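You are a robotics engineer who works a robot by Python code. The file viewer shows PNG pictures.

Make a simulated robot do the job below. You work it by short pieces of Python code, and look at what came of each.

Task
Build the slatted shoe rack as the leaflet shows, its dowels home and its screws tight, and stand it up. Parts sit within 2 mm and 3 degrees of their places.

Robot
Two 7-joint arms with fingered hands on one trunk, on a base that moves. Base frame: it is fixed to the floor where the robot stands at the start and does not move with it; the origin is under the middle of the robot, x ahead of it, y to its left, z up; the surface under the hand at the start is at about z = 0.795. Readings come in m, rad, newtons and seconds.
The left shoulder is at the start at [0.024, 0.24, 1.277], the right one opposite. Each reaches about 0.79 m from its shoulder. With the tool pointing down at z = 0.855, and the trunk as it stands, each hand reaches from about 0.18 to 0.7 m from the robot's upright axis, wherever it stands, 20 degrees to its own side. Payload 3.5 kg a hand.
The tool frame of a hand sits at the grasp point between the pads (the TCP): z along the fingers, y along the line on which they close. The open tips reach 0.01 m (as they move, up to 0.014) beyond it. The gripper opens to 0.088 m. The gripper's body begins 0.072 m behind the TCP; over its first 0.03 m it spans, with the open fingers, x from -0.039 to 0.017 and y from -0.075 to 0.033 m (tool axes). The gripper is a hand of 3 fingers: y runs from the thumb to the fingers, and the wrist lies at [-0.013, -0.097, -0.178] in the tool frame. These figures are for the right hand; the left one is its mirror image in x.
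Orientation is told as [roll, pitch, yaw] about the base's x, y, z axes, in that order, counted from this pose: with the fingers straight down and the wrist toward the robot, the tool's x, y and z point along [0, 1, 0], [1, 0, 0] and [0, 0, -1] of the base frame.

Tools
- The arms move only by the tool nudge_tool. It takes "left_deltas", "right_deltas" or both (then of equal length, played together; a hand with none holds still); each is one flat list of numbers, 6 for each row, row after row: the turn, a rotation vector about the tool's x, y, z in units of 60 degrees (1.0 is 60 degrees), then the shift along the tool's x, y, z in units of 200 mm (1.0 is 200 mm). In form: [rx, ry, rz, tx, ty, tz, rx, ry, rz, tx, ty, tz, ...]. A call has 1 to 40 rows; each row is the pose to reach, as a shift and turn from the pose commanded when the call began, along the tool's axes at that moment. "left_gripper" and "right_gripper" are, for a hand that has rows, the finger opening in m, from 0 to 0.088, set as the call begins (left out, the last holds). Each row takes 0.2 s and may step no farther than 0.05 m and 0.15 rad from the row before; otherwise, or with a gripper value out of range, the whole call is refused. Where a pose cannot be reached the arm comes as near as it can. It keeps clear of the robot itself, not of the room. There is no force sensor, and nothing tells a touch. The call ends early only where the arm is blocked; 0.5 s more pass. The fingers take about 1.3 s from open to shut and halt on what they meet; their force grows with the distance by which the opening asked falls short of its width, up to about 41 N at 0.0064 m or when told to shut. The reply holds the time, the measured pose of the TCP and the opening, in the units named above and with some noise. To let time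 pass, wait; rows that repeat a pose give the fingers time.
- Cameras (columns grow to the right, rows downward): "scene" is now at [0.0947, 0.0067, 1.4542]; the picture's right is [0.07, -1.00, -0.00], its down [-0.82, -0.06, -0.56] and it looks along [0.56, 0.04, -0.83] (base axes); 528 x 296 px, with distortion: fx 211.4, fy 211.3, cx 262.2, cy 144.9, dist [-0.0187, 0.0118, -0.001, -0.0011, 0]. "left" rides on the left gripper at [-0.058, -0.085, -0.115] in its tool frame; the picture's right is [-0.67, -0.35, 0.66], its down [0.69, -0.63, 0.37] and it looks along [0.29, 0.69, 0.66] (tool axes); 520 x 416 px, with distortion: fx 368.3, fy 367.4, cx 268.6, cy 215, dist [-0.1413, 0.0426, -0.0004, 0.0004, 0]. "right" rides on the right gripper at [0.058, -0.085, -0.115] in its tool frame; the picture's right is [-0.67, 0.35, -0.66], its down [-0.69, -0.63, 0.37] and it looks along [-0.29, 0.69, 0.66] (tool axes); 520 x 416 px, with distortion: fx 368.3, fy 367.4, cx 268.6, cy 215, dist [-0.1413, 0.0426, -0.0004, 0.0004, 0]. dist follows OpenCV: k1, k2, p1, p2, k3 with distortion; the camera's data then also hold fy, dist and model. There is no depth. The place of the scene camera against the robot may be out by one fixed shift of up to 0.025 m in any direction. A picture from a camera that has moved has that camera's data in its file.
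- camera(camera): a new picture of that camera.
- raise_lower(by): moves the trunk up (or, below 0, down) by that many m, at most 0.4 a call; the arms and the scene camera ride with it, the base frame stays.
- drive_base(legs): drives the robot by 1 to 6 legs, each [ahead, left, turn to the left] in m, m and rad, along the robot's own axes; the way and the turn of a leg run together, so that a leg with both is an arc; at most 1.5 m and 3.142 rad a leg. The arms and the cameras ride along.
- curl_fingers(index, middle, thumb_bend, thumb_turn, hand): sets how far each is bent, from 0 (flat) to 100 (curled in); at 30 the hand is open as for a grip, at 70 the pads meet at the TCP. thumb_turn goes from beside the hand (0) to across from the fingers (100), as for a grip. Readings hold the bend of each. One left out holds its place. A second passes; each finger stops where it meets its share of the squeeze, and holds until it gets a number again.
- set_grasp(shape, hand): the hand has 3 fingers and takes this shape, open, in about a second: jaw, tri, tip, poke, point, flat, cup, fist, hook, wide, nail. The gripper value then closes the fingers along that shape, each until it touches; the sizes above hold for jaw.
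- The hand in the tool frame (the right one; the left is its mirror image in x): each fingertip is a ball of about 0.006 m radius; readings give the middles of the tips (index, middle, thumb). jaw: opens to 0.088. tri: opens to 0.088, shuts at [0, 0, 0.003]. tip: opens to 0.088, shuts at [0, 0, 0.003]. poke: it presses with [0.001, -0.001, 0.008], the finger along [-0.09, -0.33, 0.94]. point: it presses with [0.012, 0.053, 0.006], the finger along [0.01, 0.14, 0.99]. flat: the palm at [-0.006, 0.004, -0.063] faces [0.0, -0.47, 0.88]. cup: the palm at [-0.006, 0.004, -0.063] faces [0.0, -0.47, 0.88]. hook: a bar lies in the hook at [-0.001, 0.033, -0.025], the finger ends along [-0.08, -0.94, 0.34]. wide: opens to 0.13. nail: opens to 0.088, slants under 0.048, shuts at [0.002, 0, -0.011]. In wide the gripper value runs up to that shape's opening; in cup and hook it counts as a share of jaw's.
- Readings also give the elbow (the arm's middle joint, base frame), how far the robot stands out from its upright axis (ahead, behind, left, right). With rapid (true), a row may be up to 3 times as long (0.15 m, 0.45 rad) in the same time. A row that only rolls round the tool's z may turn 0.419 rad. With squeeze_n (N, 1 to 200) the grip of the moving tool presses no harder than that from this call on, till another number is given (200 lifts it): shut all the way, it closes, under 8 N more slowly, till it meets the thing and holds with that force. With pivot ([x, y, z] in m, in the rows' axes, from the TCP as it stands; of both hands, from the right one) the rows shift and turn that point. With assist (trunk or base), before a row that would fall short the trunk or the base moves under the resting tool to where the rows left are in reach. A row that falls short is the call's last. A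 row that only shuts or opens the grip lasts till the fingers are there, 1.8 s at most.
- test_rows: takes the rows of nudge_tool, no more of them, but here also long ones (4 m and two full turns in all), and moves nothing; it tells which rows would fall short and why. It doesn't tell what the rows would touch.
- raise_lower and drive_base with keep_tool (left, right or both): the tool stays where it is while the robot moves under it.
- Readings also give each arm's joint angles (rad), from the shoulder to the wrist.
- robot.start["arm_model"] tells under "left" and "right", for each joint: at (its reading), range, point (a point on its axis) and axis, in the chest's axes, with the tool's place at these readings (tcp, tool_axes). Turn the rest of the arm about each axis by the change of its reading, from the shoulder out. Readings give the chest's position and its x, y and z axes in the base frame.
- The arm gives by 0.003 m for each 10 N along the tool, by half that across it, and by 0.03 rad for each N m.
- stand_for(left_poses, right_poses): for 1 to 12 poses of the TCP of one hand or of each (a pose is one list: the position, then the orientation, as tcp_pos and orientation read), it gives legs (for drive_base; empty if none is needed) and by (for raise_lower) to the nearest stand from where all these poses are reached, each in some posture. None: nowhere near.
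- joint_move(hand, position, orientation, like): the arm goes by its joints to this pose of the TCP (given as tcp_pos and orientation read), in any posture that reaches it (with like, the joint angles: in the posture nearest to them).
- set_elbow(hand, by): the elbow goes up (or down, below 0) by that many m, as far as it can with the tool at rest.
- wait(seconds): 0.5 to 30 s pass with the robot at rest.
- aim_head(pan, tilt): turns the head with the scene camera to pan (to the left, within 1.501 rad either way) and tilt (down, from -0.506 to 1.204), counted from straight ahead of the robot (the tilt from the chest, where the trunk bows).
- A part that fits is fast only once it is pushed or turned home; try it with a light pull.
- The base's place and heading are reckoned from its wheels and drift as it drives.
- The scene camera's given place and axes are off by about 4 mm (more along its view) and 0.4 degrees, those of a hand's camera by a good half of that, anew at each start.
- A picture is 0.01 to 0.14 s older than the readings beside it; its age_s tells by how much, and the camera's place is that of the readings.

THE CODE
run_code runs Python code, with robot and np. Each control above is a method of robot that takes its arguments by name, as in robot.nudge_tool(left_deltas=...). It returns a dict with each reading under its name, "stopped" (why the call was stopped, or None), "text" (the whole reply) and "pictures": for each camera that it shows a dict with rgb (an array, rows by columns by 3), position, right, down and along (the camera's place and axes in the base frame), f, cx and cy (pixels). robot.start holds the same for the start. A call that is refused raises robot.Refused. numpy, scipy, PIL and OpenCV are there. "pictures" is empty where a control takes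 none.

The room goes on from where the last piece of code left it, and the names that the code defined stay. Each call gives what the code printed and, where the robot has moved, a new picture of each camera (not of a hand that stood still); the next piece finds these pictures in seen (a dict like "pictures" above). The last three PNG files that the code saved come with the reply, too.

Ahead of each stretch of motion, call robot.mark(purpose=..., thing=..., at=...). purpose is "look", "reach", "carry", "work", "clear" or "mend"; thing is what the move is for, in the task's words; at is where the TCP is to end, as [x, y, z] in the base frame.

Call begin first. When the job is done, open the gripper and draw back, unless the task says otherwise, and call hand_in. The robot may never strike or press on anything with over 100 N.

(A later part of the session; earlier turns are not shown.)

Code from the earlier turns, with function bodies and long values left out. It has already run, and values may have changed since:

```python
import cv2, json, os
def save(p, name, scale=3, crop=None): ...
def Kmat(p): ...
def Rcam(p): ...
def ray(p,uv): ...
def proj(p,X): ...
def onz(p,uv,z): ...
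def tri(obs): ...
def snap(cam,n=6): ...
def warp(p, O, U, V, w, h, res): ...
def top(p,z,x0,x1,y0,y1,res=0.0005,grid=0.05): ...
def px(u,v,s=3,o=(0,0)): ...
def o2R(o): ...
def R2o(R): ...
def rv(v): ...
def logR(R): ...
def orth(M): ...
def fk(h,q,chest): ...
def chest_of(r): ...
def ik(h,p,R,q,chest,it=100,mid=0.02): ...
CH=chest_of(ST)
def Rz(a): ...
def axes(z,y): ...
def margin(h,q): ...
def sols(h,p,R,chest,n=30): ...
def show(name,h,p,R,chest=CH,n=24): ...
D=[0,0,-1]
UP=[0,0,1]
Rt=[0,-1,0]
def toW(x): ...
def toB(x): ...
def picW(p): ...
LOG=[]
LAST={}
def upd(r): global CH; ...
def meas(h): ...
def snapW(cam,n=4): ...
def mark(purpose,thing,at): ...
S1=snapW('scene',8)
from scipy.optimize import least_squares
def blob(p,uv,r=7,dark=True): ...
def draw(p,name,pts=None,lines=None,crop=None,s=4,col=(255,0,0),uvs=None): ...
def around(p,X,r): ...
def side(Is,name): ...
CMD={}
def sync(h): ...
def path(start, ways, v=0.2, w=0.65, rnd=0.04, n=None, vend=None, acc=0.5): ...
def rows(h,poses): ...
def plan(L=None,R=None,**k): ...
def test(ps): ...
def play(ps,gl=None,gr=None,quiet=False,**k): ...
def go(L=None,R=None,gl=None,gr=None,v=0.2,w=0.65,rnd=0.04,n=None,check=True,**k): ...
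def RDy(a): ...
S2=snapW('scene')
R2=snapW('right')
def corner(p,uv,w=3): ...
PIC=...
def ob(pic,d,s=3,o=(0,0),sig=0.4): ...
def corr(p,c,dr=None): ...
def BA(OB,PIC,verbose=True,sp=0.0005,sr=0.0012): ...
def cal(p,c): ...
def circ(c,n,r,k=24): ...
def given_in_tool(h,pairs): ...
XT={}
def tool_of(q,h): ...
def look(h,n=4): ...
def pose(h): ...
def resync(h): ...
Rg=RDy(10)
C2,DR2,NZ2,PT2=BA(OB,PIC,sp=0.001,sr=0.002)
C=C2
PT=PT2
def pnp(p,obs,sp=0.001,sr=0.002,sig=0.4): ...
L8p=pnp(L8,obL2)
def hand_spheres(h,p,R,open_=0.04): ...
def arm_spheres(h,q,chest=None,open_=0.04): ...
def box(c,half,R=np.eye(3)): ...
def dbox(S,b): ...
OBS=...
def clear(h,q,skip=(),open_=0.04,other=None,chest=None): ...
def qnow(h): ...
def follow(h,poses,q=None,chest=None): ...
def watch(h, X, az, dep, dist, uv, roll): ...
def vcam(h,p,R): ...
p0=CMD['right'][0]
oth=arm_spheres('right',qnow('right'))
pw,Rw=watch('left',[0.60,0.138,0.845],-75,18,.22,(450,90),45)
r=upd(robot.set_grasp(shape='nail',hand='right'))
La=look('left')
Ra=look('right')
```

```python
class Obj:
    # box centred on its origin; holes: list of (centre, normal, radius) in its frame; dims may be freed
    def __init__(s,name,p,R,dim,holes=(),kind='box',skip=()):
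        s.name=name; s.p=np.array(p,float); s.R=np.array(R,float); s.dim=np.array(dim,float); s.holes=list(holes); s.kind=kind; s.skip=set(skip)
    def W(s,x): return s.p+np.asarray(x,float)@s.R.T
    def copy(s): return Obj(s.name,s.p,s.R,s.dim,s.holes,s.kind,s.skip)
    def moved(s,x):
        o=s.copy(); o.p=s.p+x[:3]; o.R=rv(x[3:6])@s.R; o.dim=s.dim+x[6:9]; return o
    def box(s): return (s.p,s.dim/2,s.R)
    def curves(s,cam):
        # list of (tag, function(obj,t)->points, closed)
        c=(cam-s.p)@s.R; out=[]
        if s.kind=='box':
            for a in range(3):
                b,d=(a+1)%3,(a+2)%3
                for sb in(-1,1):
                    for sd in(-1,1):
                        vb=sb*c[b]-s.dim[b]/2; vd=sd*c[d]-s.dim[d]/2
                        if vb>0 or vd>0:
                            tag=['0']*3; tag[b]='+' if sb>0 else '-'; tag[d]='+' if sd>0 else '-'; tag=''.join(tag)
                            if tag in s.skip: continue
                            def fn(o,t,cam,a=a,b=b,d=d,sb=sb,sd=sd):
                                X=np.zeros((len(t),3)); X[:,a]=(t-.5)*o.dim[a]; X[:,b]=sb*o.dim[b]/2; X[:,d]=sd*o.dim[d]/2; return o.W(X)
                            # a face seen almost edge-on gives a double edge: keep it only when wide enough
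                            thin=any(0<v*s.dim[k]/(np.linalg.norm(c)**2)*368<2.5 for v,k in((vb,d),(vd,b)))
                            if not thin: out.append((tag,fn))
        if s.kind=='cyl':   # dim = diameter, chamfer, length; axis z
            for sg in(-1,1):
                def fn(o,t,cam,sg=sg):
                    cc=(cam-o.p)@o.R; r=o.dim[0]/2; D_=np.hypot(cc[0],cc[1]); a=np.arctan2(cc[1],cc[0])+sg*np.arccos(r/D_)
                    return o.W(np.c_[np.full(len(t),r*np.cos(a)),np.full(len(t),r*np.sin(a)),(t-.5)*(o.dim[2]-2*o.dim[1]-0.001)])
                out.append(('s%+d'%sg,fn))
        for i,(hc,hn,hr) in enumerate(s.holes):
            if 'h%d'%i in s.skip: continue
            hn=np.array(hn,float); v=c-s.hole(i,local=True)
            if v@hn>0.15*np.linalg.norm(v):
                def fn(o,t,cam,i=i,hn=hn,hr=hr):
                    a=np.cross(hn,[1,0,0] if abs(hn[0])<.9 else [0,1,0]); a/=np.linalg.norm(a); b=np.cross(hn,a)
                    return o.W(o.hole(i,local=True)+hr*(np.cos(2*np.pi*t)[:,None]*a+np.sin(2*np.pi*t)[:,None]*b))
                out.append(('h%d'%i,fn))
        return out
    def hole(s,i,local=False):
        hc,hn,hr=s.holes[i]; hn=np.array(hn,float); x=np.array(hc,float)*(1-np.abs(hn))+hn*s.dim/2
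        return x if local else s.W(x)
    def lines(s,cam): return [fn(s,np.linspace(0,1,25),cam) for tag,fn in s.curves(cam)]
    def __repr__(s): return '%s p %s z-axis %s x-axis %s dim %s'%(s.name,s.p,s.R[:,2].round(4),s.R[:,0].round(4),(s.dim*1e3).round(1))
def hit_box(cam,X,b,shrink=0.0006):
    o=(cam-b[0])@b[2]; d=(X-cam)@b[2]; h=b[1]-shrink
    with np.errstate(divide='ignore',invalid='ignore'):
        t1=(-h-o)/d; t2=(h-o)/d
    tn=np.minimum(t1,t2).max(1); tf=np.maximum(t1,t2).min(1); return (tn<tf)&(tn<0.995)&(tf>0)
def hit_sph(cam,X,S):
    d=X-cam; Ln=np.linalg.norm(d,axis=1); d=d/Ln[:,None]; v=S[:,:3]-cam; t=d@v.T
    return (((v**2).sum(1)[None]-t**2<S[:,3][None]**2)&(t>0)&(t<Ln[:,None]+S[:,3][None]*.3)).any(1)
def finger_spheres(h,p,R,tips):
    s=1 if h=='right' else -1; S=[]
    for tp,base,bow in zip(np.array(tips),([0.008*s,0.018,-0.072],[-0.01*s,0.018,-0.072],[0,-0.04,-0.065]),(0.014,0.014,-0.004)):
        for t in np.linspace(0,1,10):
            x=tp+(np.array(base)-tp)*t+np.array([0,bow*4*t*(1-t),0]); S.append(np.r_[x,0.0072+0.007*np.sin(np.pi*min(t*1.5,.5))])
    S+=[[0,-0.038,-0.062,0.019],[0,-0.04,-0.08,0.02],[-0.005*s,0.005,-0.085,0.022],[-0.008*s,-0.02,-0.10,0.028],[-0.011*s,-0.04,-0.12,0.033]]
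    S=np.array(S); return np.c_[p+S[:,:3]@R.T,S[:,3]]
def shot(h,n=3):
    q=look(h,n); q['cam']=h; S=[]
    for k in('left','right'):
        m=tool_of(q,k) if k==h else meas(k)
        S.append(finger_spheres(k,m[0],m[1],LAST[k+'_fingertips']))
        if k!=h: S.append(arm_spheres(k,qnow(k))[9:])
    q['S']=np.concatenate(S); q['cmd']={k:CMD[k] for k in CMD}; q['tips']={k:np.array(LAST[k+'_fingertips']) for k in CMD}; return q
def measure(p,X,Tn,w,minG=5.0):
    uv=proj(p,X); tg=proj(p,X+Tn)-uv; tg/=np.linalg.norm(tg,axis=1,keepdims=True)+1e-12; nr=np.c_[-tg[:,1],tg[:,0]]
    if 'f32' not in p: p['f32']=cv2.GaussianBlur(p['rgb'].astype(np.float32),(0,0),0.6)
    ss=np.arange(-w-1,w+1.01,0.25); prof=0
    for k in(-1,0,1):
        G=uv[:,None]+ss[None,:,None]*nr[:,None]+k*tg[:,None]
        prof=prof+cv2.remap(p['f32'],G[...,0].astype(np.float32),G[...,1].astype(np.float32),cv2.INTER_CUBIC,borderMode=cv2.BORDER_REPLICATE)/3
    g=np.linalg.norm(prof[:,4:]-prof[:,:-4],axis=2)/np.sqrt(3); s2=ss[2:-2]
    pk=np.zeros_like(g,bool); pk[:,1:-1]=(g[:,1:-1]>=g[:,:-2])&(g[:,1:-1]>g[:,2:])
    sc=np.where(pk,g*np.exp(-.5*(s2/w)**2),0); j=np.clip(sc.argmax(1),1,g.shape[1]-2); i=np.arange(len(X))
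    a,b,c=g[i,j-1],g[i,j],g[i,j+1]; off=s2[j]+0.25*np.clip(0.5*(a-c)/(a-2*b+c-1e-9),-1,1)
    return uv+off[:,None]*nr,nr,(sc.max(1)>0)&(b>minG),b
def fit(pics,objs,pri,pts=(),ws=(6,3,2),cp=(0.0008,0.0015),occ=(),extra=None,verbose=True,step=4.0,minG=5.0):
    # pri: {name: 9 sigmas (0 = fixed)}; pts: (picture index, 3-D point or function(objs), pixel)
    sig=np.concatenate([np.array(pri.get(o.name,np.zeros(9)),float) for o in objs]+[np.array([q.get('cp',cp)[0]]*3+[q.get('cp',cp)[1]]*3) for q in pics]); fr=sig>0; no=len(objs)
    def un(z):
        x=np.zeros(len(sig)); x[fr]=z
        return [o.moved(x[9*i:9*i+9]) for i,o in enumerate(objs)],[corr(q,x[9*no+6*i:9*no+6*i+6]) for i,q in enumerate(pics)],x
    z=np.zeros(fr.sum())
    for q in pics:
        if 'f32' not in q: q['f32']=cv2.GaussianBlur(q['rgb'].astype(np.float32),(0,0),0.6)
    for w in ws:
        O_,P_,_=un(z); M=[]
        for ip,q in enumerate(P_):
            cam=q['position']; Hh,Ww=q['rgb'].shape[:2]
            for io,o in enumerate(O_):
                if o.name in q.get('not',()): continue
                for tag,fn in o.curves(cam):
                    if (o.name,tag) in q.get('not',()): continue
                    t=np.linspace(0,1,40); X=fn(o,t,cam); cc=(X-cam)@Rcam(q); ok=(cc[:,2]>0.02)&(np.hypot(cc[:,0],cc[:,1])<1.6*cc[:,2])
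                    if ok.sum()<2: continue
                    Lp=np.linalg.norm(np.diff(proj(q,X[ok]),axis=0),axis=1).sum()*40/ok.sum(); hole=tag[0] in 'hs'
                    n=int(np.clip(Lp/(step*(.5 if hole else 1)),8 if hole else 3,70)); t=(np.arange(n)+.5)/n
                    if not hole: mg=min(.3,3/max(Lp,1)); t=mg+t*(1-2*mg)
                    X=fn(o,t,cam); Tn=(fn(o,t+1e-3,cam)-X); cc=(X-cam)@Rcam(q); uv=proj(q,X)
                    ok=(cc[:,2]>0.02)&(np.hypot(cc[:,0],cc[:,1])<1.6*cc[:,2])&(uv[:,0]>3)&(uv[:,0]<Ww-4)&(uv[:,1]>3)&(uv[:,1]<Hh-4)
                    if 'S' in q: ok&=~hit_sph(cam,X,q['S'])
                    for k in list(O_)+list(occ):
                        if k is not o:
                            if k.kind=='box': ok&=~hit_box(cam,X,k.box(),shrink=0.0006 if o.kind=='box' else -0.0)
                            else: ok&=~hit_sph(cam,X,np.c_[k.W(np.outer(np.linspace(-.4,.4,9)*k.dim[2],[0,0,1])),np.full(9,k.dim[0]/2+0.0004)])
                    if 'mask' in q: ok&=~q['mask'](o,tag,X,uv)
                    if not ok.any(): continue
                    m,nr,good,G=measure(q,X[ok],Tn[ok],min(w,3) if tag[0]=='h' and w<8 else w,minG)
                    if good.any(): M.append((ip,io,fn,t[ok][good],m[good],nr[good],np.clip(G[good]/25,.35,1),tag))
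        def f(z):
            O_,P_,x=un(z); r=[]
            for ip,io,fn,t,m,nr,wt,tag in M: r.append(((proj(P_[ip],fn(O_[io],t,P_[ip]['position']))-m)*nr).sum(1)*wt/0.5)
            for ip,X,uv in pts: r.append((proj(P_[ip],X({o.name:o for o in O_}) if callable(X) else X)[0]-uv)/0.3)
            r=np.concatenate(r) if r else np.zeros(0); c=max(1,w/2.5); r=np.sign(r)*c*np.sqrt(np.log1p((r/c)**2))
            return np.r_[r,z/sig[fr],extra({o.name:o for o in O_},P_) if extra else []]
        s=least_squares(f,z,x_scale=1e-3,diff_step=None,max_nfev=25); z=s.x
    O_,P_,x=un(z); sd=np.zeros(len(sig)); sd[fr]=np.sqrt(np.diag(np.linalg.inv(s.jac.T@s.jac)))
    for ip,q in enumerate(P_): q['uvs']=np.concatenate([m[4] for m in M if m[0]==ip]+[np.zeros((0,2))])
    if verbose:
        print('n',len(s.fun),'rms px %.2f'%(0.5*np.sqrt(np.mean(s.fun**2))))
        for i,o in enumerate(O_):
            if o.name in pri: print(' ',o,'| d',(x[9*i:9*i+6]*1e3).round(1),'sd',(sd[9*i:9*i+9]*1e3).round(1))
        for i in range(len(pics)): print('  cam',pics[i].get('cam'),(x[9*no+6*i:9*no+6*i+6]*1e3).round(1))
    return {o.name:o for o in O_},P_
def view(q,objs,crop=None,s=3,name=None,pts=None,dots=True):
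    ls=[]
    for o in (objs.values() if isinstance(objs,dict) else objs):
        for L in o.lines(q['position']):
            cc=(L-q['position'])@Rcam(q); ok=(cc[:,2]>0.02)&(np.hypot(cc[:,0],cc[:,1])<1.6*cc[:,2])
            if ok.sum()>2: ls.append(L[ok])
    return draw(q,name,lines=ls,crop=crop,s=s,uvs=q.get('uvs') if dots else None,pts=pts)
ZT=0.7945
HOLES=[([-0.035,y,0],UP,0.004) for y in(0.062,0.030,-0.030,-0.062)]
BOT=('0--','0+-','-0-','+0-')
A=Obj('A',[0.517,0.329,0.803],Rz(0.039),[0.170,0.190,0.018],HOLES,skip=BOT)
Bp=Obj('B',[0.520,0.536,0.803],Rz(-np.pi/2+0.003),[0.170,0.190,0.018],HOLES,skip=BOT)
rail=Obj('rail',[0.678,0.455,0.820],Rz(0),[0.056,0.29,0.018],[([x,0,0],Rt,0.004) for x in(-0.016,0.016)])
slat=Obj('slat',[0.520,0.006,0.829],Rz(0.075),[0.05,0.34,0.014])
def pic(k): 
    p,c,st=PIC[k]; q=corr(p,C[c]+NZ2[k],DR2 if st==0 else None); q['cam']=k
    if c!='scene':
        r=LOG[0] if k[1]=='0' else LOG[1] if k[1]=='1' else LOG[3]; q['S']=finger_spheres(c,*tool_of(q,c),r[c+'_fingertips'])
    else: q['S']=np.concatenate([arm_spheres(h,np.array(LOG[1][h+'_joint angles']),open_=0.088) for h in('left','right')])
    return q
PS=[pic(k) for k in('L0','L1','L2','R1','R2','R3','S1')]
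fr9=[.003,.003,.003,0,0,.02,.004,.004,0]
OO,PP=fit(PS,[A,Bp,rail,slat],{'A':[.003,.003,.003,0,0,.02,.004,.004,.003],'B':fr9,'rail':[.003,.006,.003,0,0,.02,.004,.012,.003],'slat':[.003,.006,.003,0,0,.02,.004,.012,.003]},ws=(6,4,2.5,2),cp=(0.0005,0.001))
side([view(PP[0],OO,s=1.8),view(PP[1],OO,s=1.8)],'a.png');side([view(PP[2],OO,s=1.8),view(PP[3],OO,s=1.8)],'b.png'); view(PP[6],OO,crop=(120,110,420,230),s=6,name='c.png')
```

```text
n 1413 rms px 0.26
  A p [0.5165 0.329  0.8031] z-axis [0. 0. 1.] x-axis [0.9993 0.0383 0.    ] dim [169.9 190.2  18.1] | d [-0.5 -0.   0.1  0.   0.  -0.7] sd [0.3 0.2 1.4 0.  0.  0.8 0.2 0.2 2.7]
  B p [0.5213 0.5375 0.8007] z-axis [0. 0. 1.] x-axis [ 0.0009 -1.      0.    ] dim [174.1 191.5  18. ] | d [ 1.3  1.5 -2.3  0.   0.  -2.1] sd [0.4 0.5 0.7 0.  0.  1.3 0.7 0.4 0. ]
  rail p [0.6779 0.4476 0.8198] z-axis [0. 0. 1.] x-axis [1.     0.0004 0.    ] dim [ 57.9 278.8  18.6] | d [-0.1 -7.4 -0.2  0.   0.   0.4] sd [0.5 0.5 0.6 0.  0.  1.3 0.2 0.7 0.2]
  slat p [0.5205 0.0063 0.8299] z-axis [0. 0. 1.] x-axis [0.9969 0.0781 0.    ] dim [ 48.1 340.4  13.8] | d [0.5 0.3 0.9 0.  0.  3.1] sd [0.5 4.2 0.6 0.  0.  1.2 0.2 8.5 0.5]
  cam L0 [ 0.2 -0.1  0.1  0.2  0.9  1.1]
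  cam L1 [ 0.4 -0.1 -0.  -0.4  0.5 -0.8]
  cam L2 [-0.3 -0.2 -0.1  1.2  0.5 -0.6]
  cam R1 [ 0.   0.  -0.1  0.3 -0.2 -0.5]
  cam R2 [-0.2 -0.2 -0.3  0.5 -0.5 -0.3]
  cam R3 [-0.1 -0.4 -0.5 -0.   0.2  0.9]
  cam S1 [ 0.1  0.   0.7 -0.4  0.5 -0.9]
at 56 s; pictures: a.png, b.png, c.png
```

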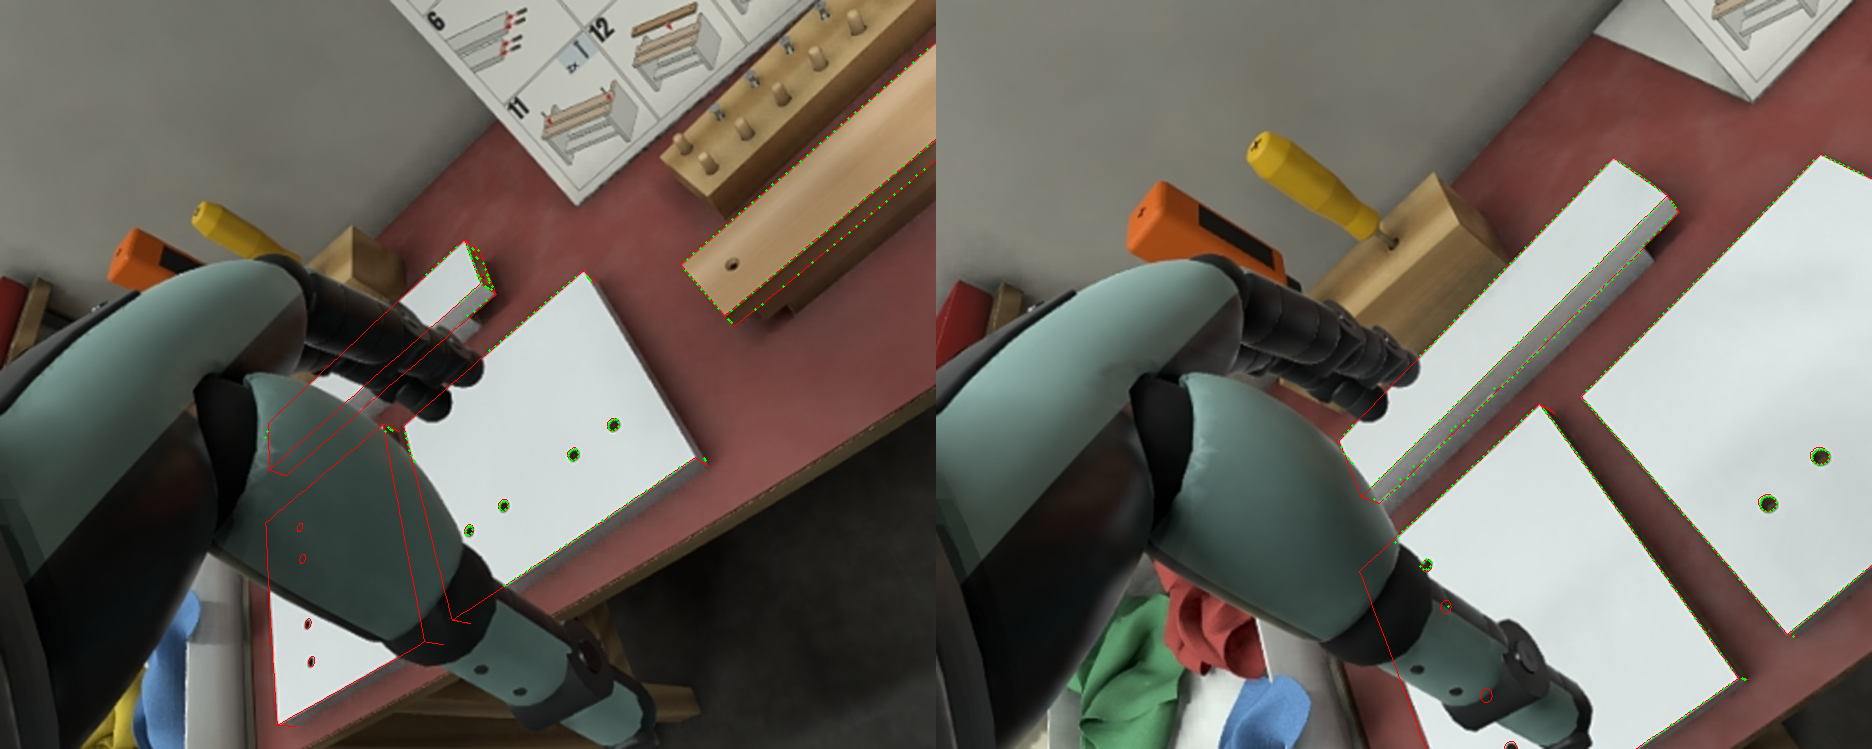

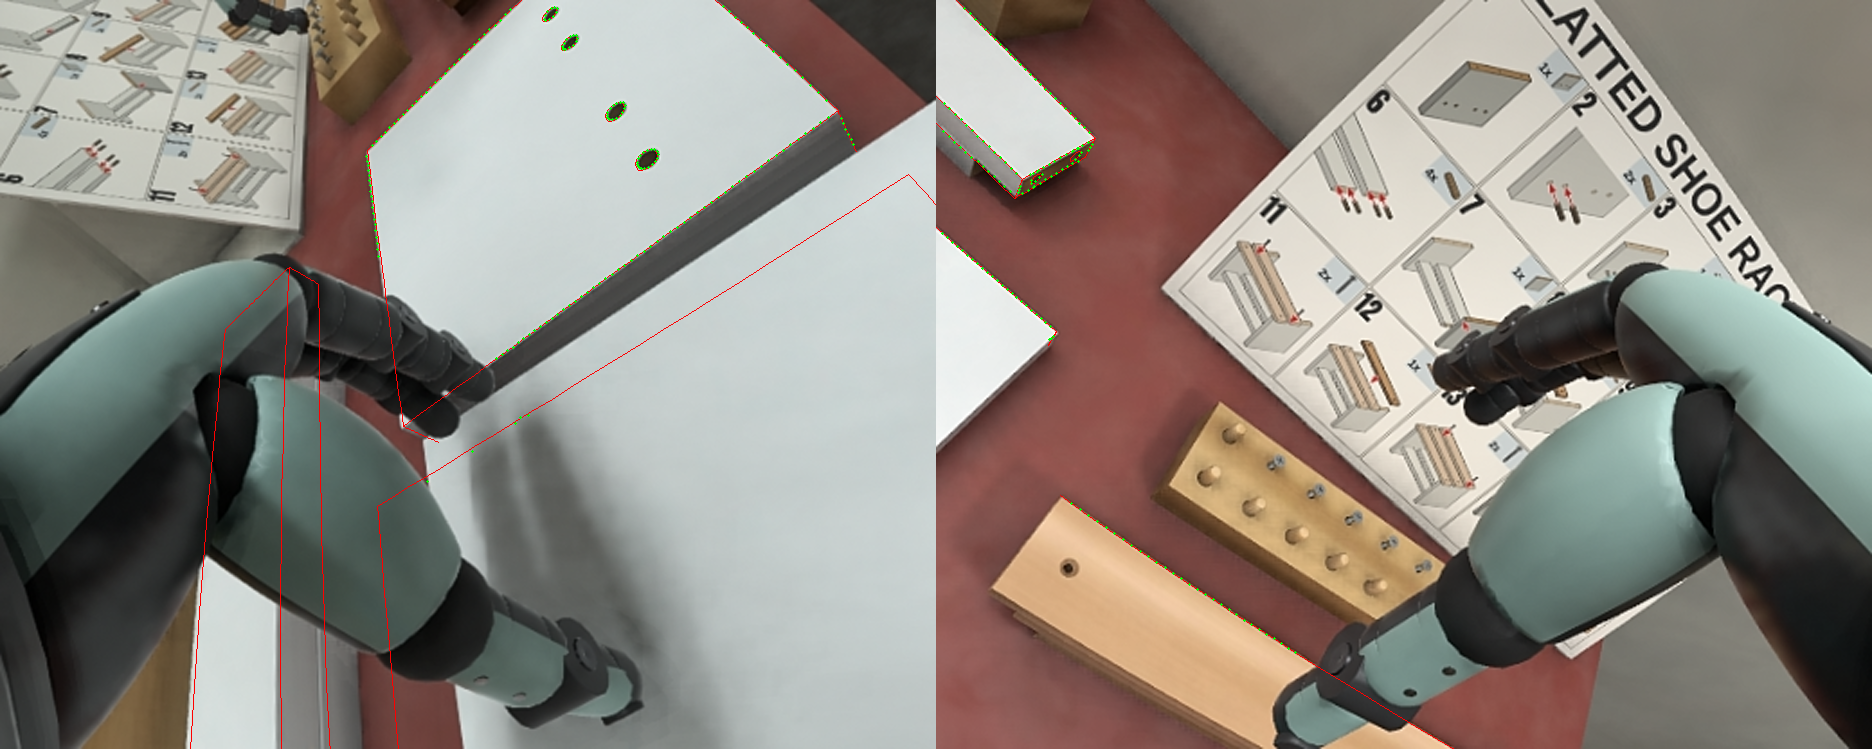

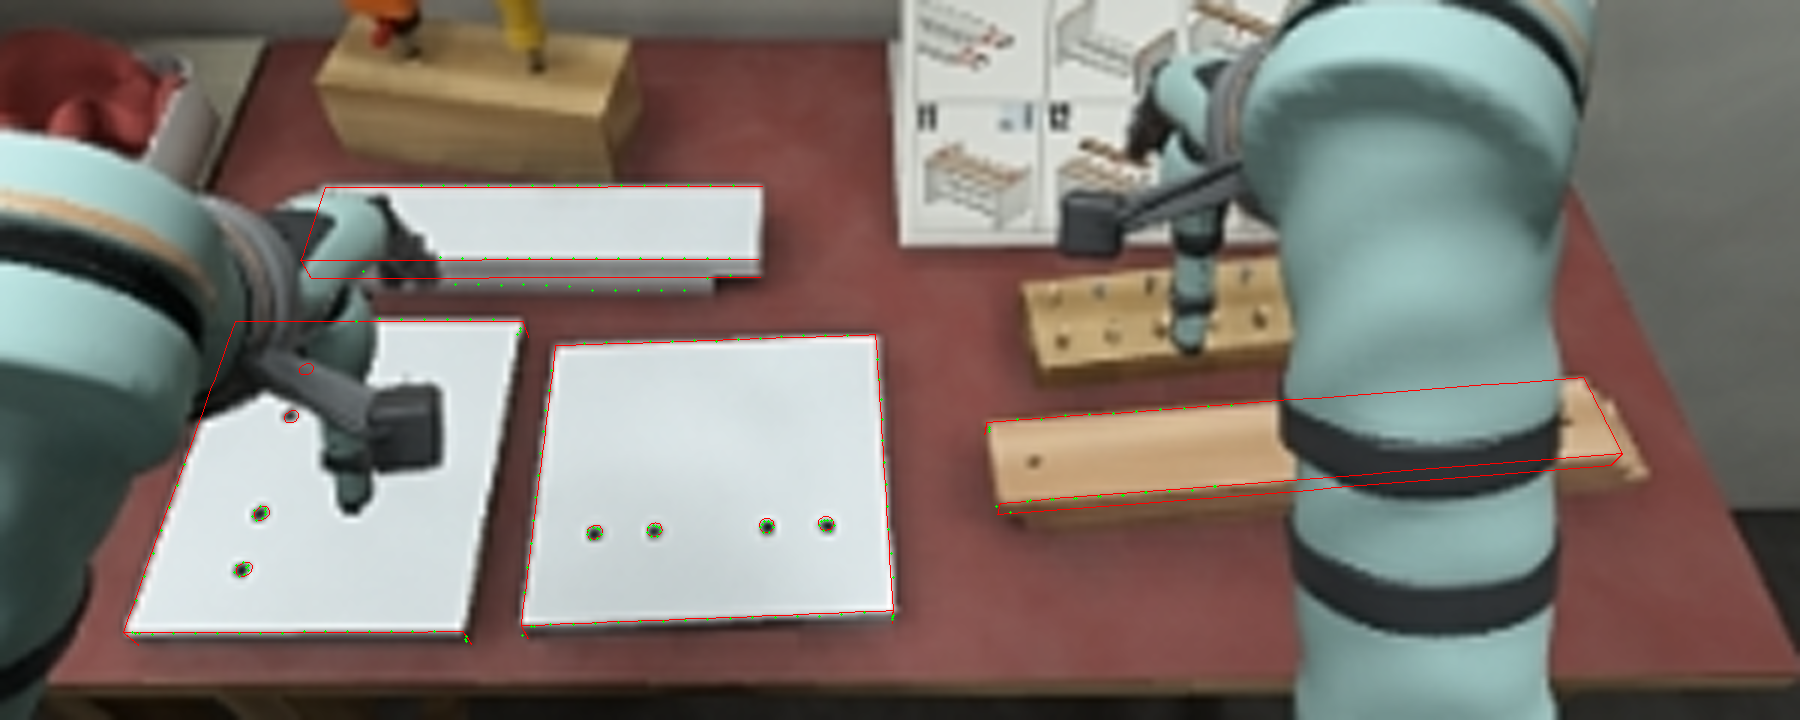

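```python
Sn=look('scene',6)
side([view(cal(x,'scene'),OO,crop=(110,130,290,245),s=3.5) for x in (S1,S2)]+[view(Sn,OO,crop=(110,130,290,245),s=3.5)],'a.png')
side([draw(x,None,crop=(110,130,230,245),s=7) for x in (S1,S2)],'b.png')
```

```text
at 56 s; pictures: a.png, b.png
```

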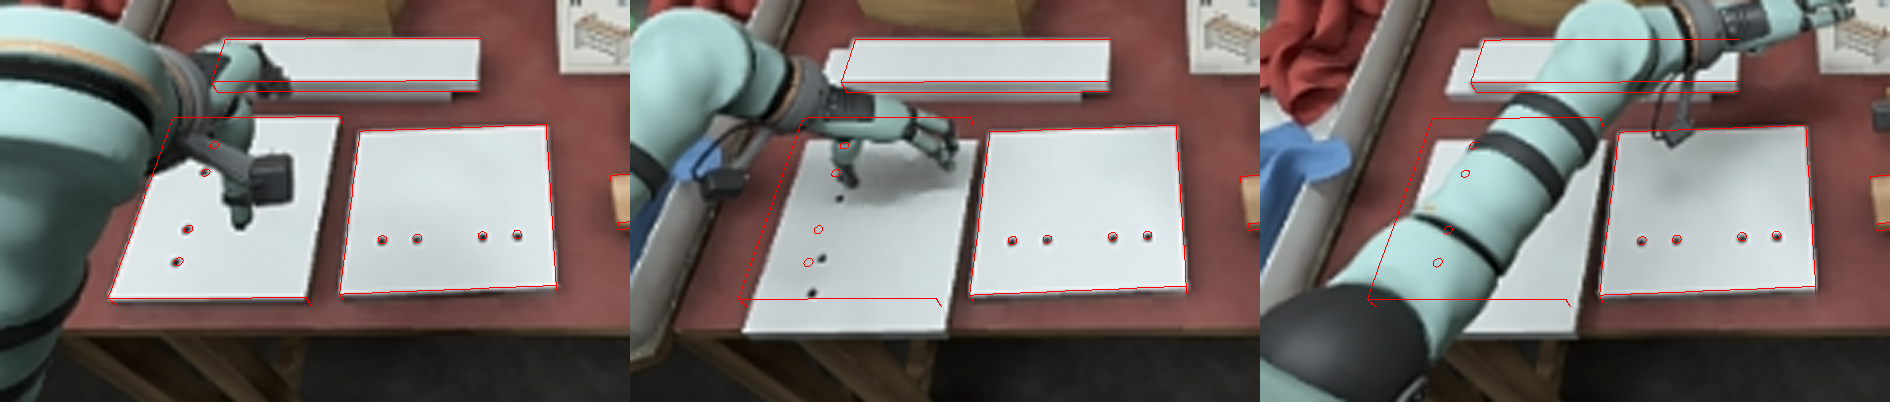

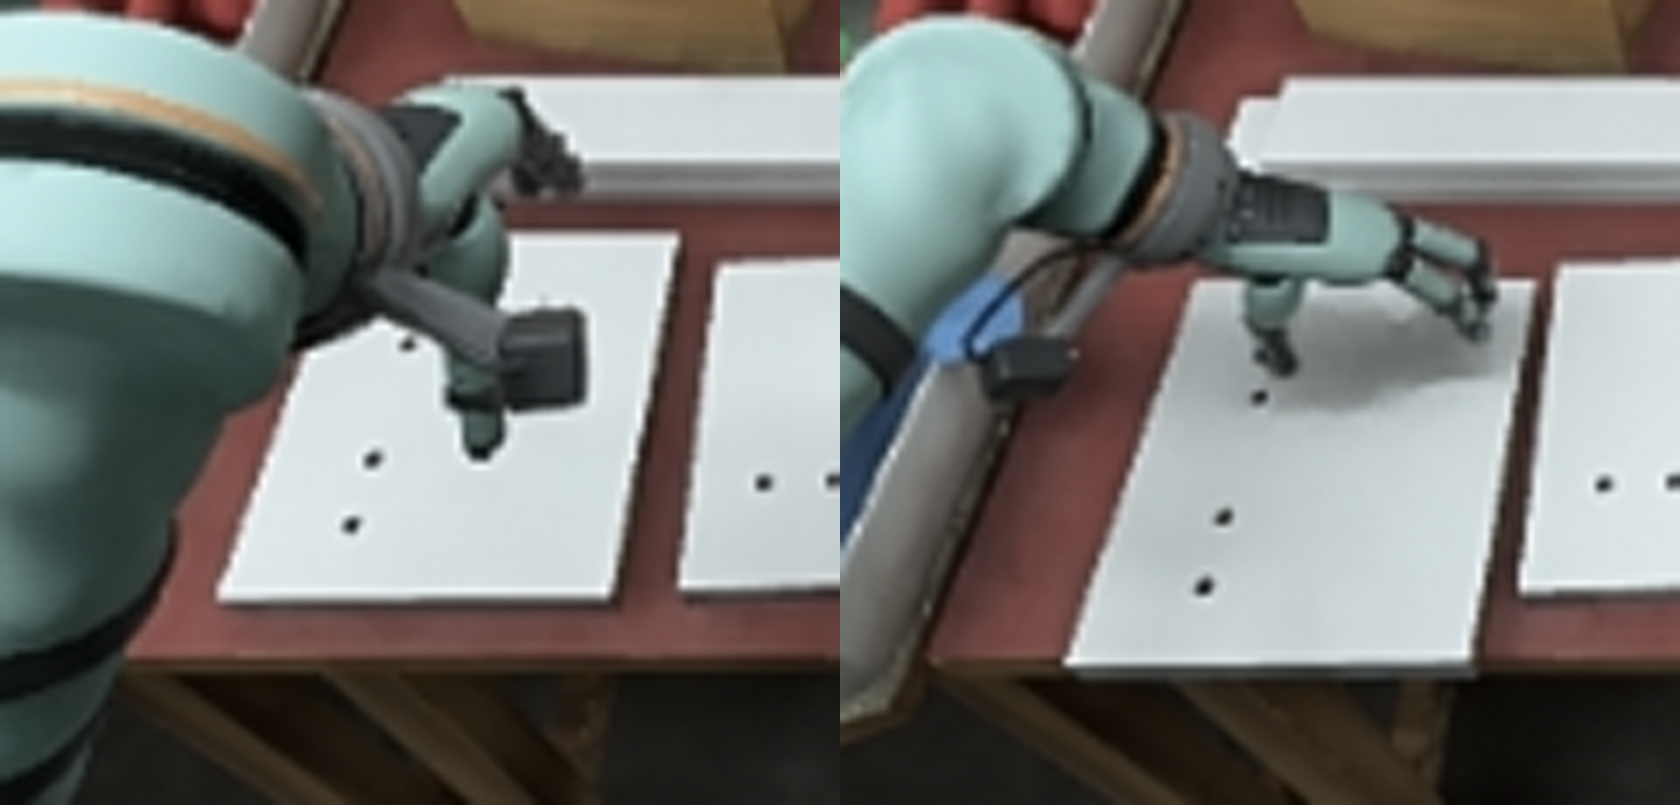

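```python
A=OO['A']; A.dim=np.array([.170,.190,.018]); rail=OO['rail']; slat=OO['slat']
Bp=Obj('B',[0.492,0.524,A.p[2]],Rz(-np.pi/2),[0.170,0.190,0.018],HOLES,skip=BOT)
q=cal(S2,'scene'); q['cam']='scene'
o,P_=fit([q,pic('L2')],[A,Bp],{'B':[.01,.01,0,0,0,.03,0,0,0]},ws=(6,4,2.5,2)); Bp=o['B']
Ra=shot('right'); La=shot('left')
c1=onz(Ra,px(269,128,7,(200,220)),0.8215)[0]; c0=onz(Ra,(156+13,317),0.8215)[0]; print(c1,c0)
ya=np.arctan2(*(c1-c0)[[1,0]]); print(ya)
holder=Obj('holder',c1+Rz(0.085)@np.array([-0.03,-0.105,-0.0135]),Rz(0.085),[0.06,0.21,0.027],skip=BOT)
LPT=[(1,PT['LIN'],px(1403,951)),(1,PT['LBL'],px(1457,990))]
o,P_=fit([Ra,La],[A,rail,slat,holder],{'holder':[.004,.004,.001,0,0,.05,.001,.001,0]},pts=LPT,ws=(8,5,3,2),cp=(0.001,0.002)); holder=o['holder']; Ra,La=P_
side([view(Ra,o,s=1.8),view(La,o,s=1.8)],'a.png')
t0=tri([(Ra,px(258,625,7,(200,220))),(La,px(1360,294))]); print(t0)
print(holder.W([-0.015,0.09,0.0135]),onz(Ra,px(108,657,7,(200,220)),holder.p[2]+0.0135))
print(tri([(Ra,px(612,615,7,(200,220))),(La,px(1298,383))]))
print(tool_of(Ra,'right')[0]-CMD['right'][0],tool_of(La,'left')[0]-CMD['left'][0])
```

```text
n 411 rms px 0.28
  B p [0.4938 0.5221 0.8031] z-axis [0. 0. 1.] x-axis [ 0.0052 -1.      0.    ] dim [170. 190.  18.] | d [ 1.8 -1.9  0.   0.   0.   5.2] sd [0.3 0.1 0.  0.  0.  1.4 0.  0.  0. ]
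  cam scene [-0.3  0.1  2.1  0.7  1.7 -0.8]
  cam L2 [-0.4 -0.1  0.2  1.8  1.3 -1.1]
[0.6478 0.1514 0.8215] [0.5836 0.1493 0.8215]
0.03306660111786729
n 298 rms px 0.28
  holder p [0.6238 0.0441 0.808 ] z-axis [0. 0. 1.] x-axis [0.9973 0.0735 0.    ] dim [ 60.1 209.9  27. ] | d [ -3.   -0.1   0.    0.    0.  -11.4] sd [0.3 0.5 0.3 0.  0.  1.6 0.1 0.9 0. ]
  cam right [-0.9 -0.1  0.8 -7.2  1.1 -0.2]
  cam left [-0.4  2.1  0.5 -0.5 -0.1  1.5]
(array([0.6047, 0.1306, 0.8349]), [0.0, 0.0])
[0.6023 0.1328 0.8215] [[0.6023 0.133  0.8215]]
(array([0.634 , 0.1053, 0.8304]), [0.0001, 0.0001])
[0.0004 0.0013 0.0011] [-0.0003 -0.0011 -0.0042]
at 56 s; pictures: a.png
```

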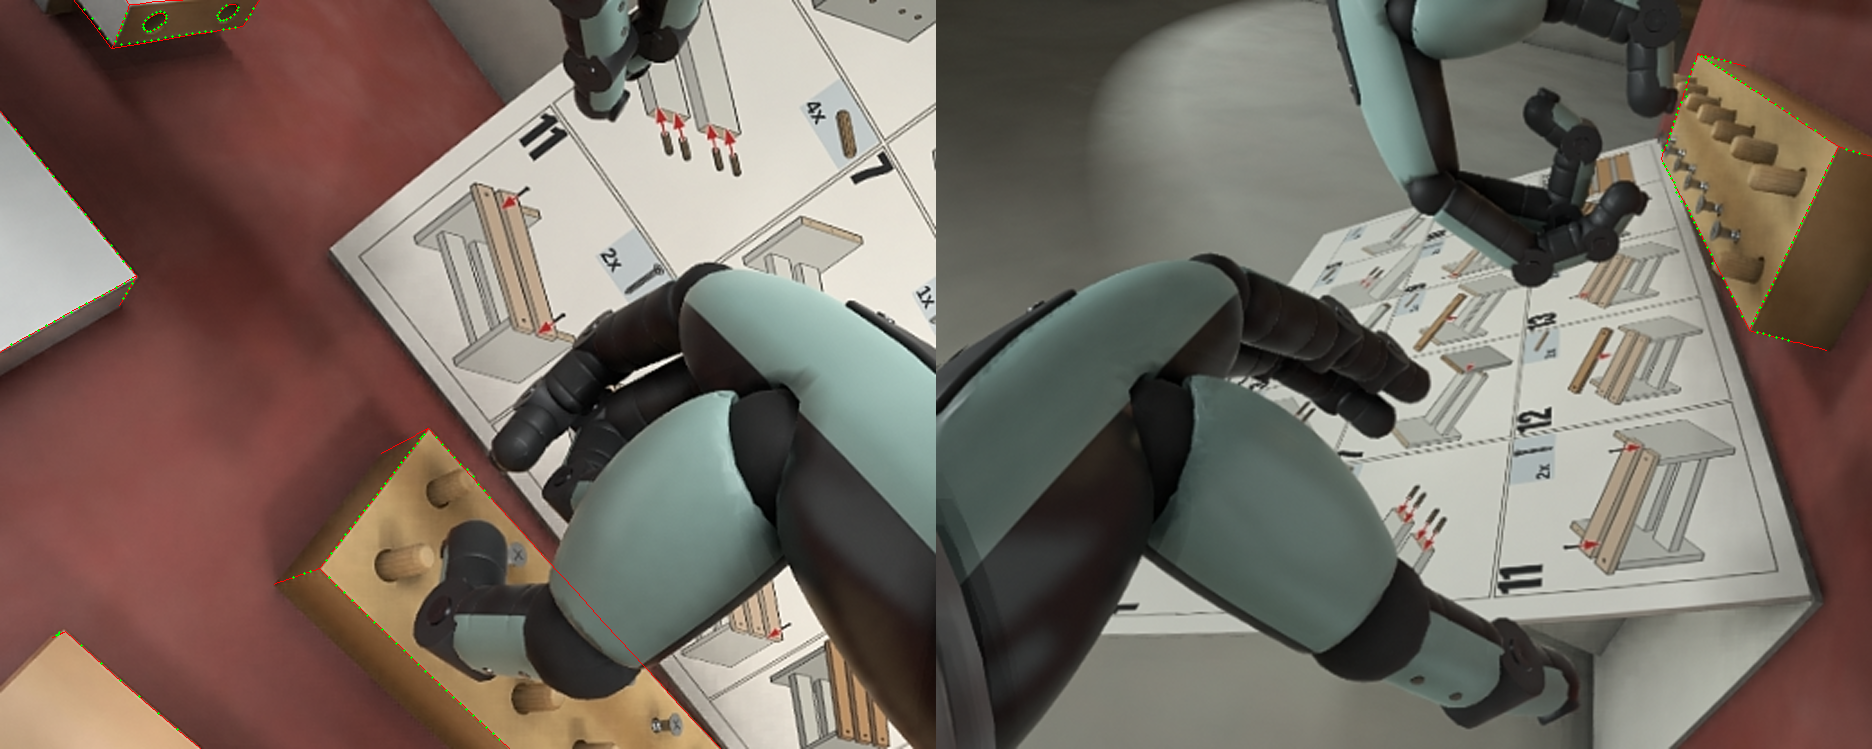

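```python
r=upd(robot.set_grasp(shape='jaw',hand='right'))
r=play({'right':[CMD['right']]},gr=0.016,squeeze_n=4,quiet=True); print(r['right_fingertips'])
hc=holder.W([-0.015,0.09,0.0135])+[0.0005,-0.0005,0.007]
tg=hc-Rg@np.array([-0.0015,0.001,0.0035]); print(tg)
CMD['right']=(CMD['right'][0]+np.array([0.0002,0.0006,0.0005]),CMD['right'][1])
mark('reach','dowel',tg)
go(R=[(tg+[0,0,0.014],Rg),(tg,Rg)],v=0.06)
Rb=shot('right',1); Lb=shot('left',1)
r=play({'right':[CMD['right']]},gr=0.003); print(r['right_fingertips'],r['right_bend'])
Rc=shot('right',1); Lc=shot('left',1)
cr=(215,240,315,340); cl=around(La,hc,45)
side([draw(Rb,None,crop=cr,s=8),draw(Lb,None,crop=cl,s=9)],'a.png')
side([draw(Rc,None,crop=cr,s=8),draw(Lc,None,crop=cl,s=9)],'b.png')
```

```text
["right joints allow a turn about the tool's z of: [1.047, -1.745]"]
[[0.0054, 0.0109, 0.001], [-0.0086, 0.0141, 0.0028], [0.0002, -0.0138, 0.0022]]
[0.6015 0.1336 0.832 ]
right n 6 at [0.6035 0.1356 0.8326] err mm [2.  2.  0.6] rot [ 0.001 -0.004  0.   ] grip 0.0154 q [ 0.45  0.28 -0.47  1.4   0.52 -1.21  0.74]
["right joints allow a turn about the tool's z of: [1.222, -1.571]"]
right n 1 at [0.6024 0.1362 0.833 ] err mm [0.9 2.6 1. ] rot [0. 0. 0.] grip 0.0048 q [ 0.45  0.27 -0.47  1.4   0.52 -1.21  0.74]
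["right joints allow a turn about the tool's z of: [1.222, -1.571]"]
[[0.0052, 0.0062, 0.0034], [-0.0085, 0.0074, 0.0033], [0.0007, -0.0076, 0.0017]] [70.0, 69.0, 68.0, 100.0]
at 63 s; pictures: scene, right, a.png, b.png
```

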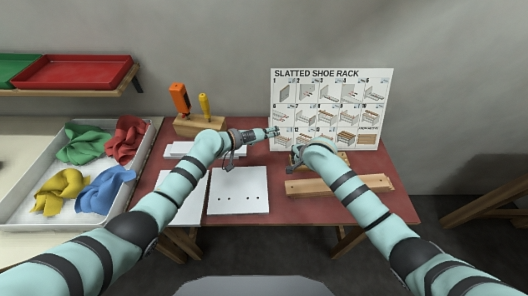

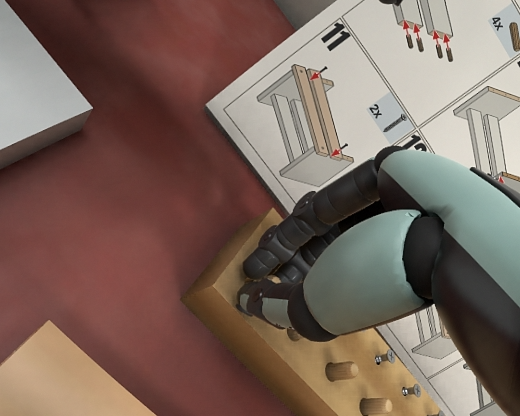

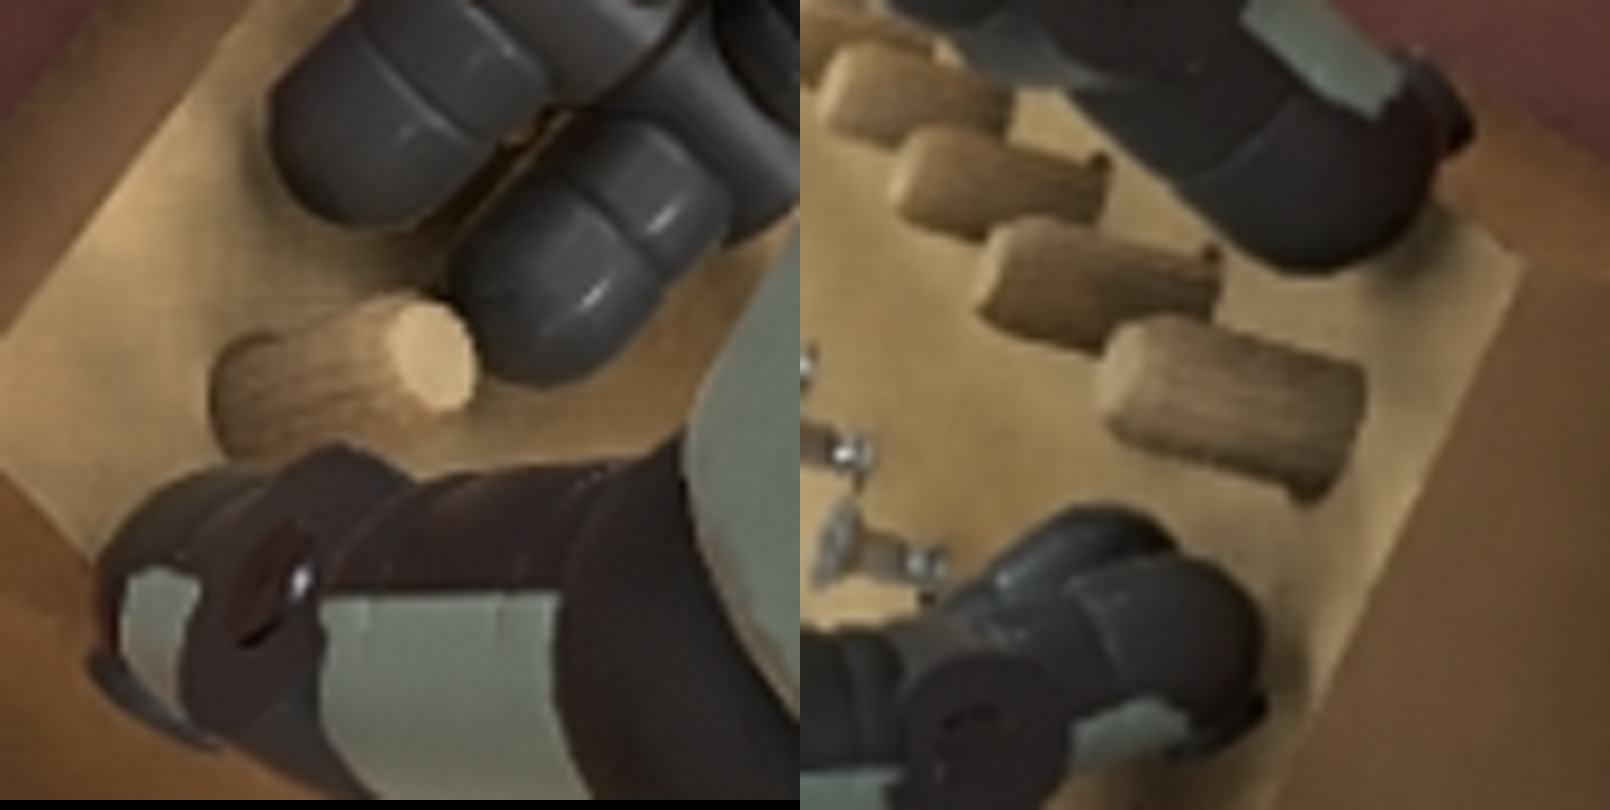

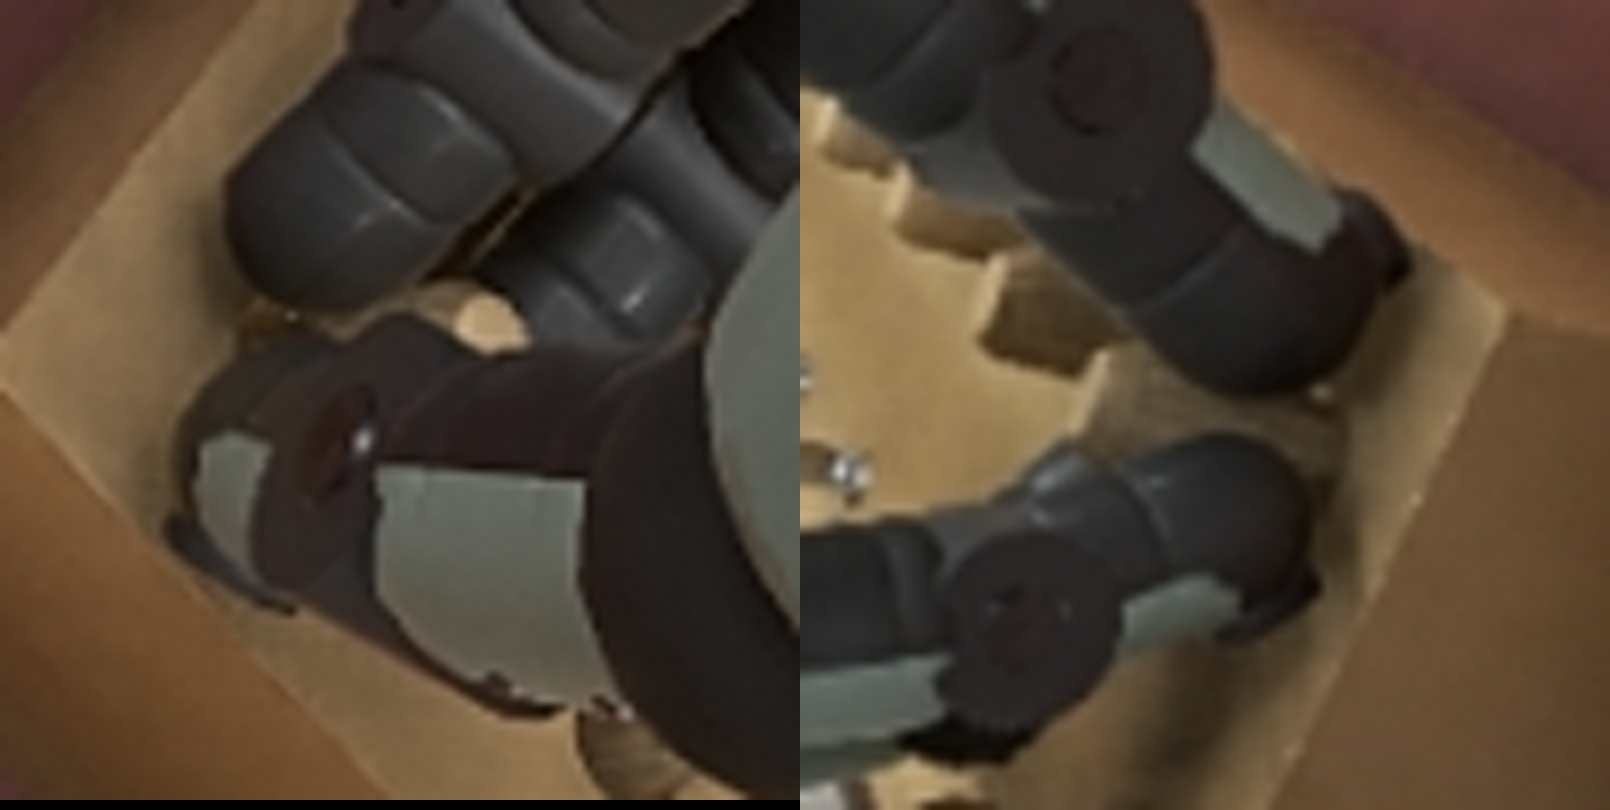

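```python
Rd=shot('right',1); Ld=shot('left',1)
p0=CMD['right'][0]
mark('carry','dowel',p0+[0,0,0.028])
r=go(R=[(p0+[0,0,0.028],Rg)],v=0.04); print(r['right_fingertips'],r['right_bend'])
Re=shot('right',1); Le=shot('left',1)
side([draw(Rd,None,crop=cr,s=8),draw(Ld,None,crop=cl,s=9)],'a.png')
side([draw(Re,None,crop=(190,240,300,340),s=8),draw(Le,None,crop=around(La,hc+[0,0,0.018],55),s=8)],'b.png')
```

```text
right n 7 at [0.6017 0.1359 0.8594] err mm [ 0.2  2.3 -0.6] rot [-0.002 -0.     0.   ] grip 0.0043 q [ 0.45  0.28 -0.44  1.48  0.57 -1.32  0.76]
["right joints allow a turn about the tool's z of: [1.047, -1.745]"]
[[0.0056, 0.0059, 0.0034], [-0.0094, 0.0066, 0.0033], [0.0, -0.0065, 0.0018]] [70.0, 69.0, 68.0, 100.0]
at 65 s; pictures: scene, right, a.png, b.png
```

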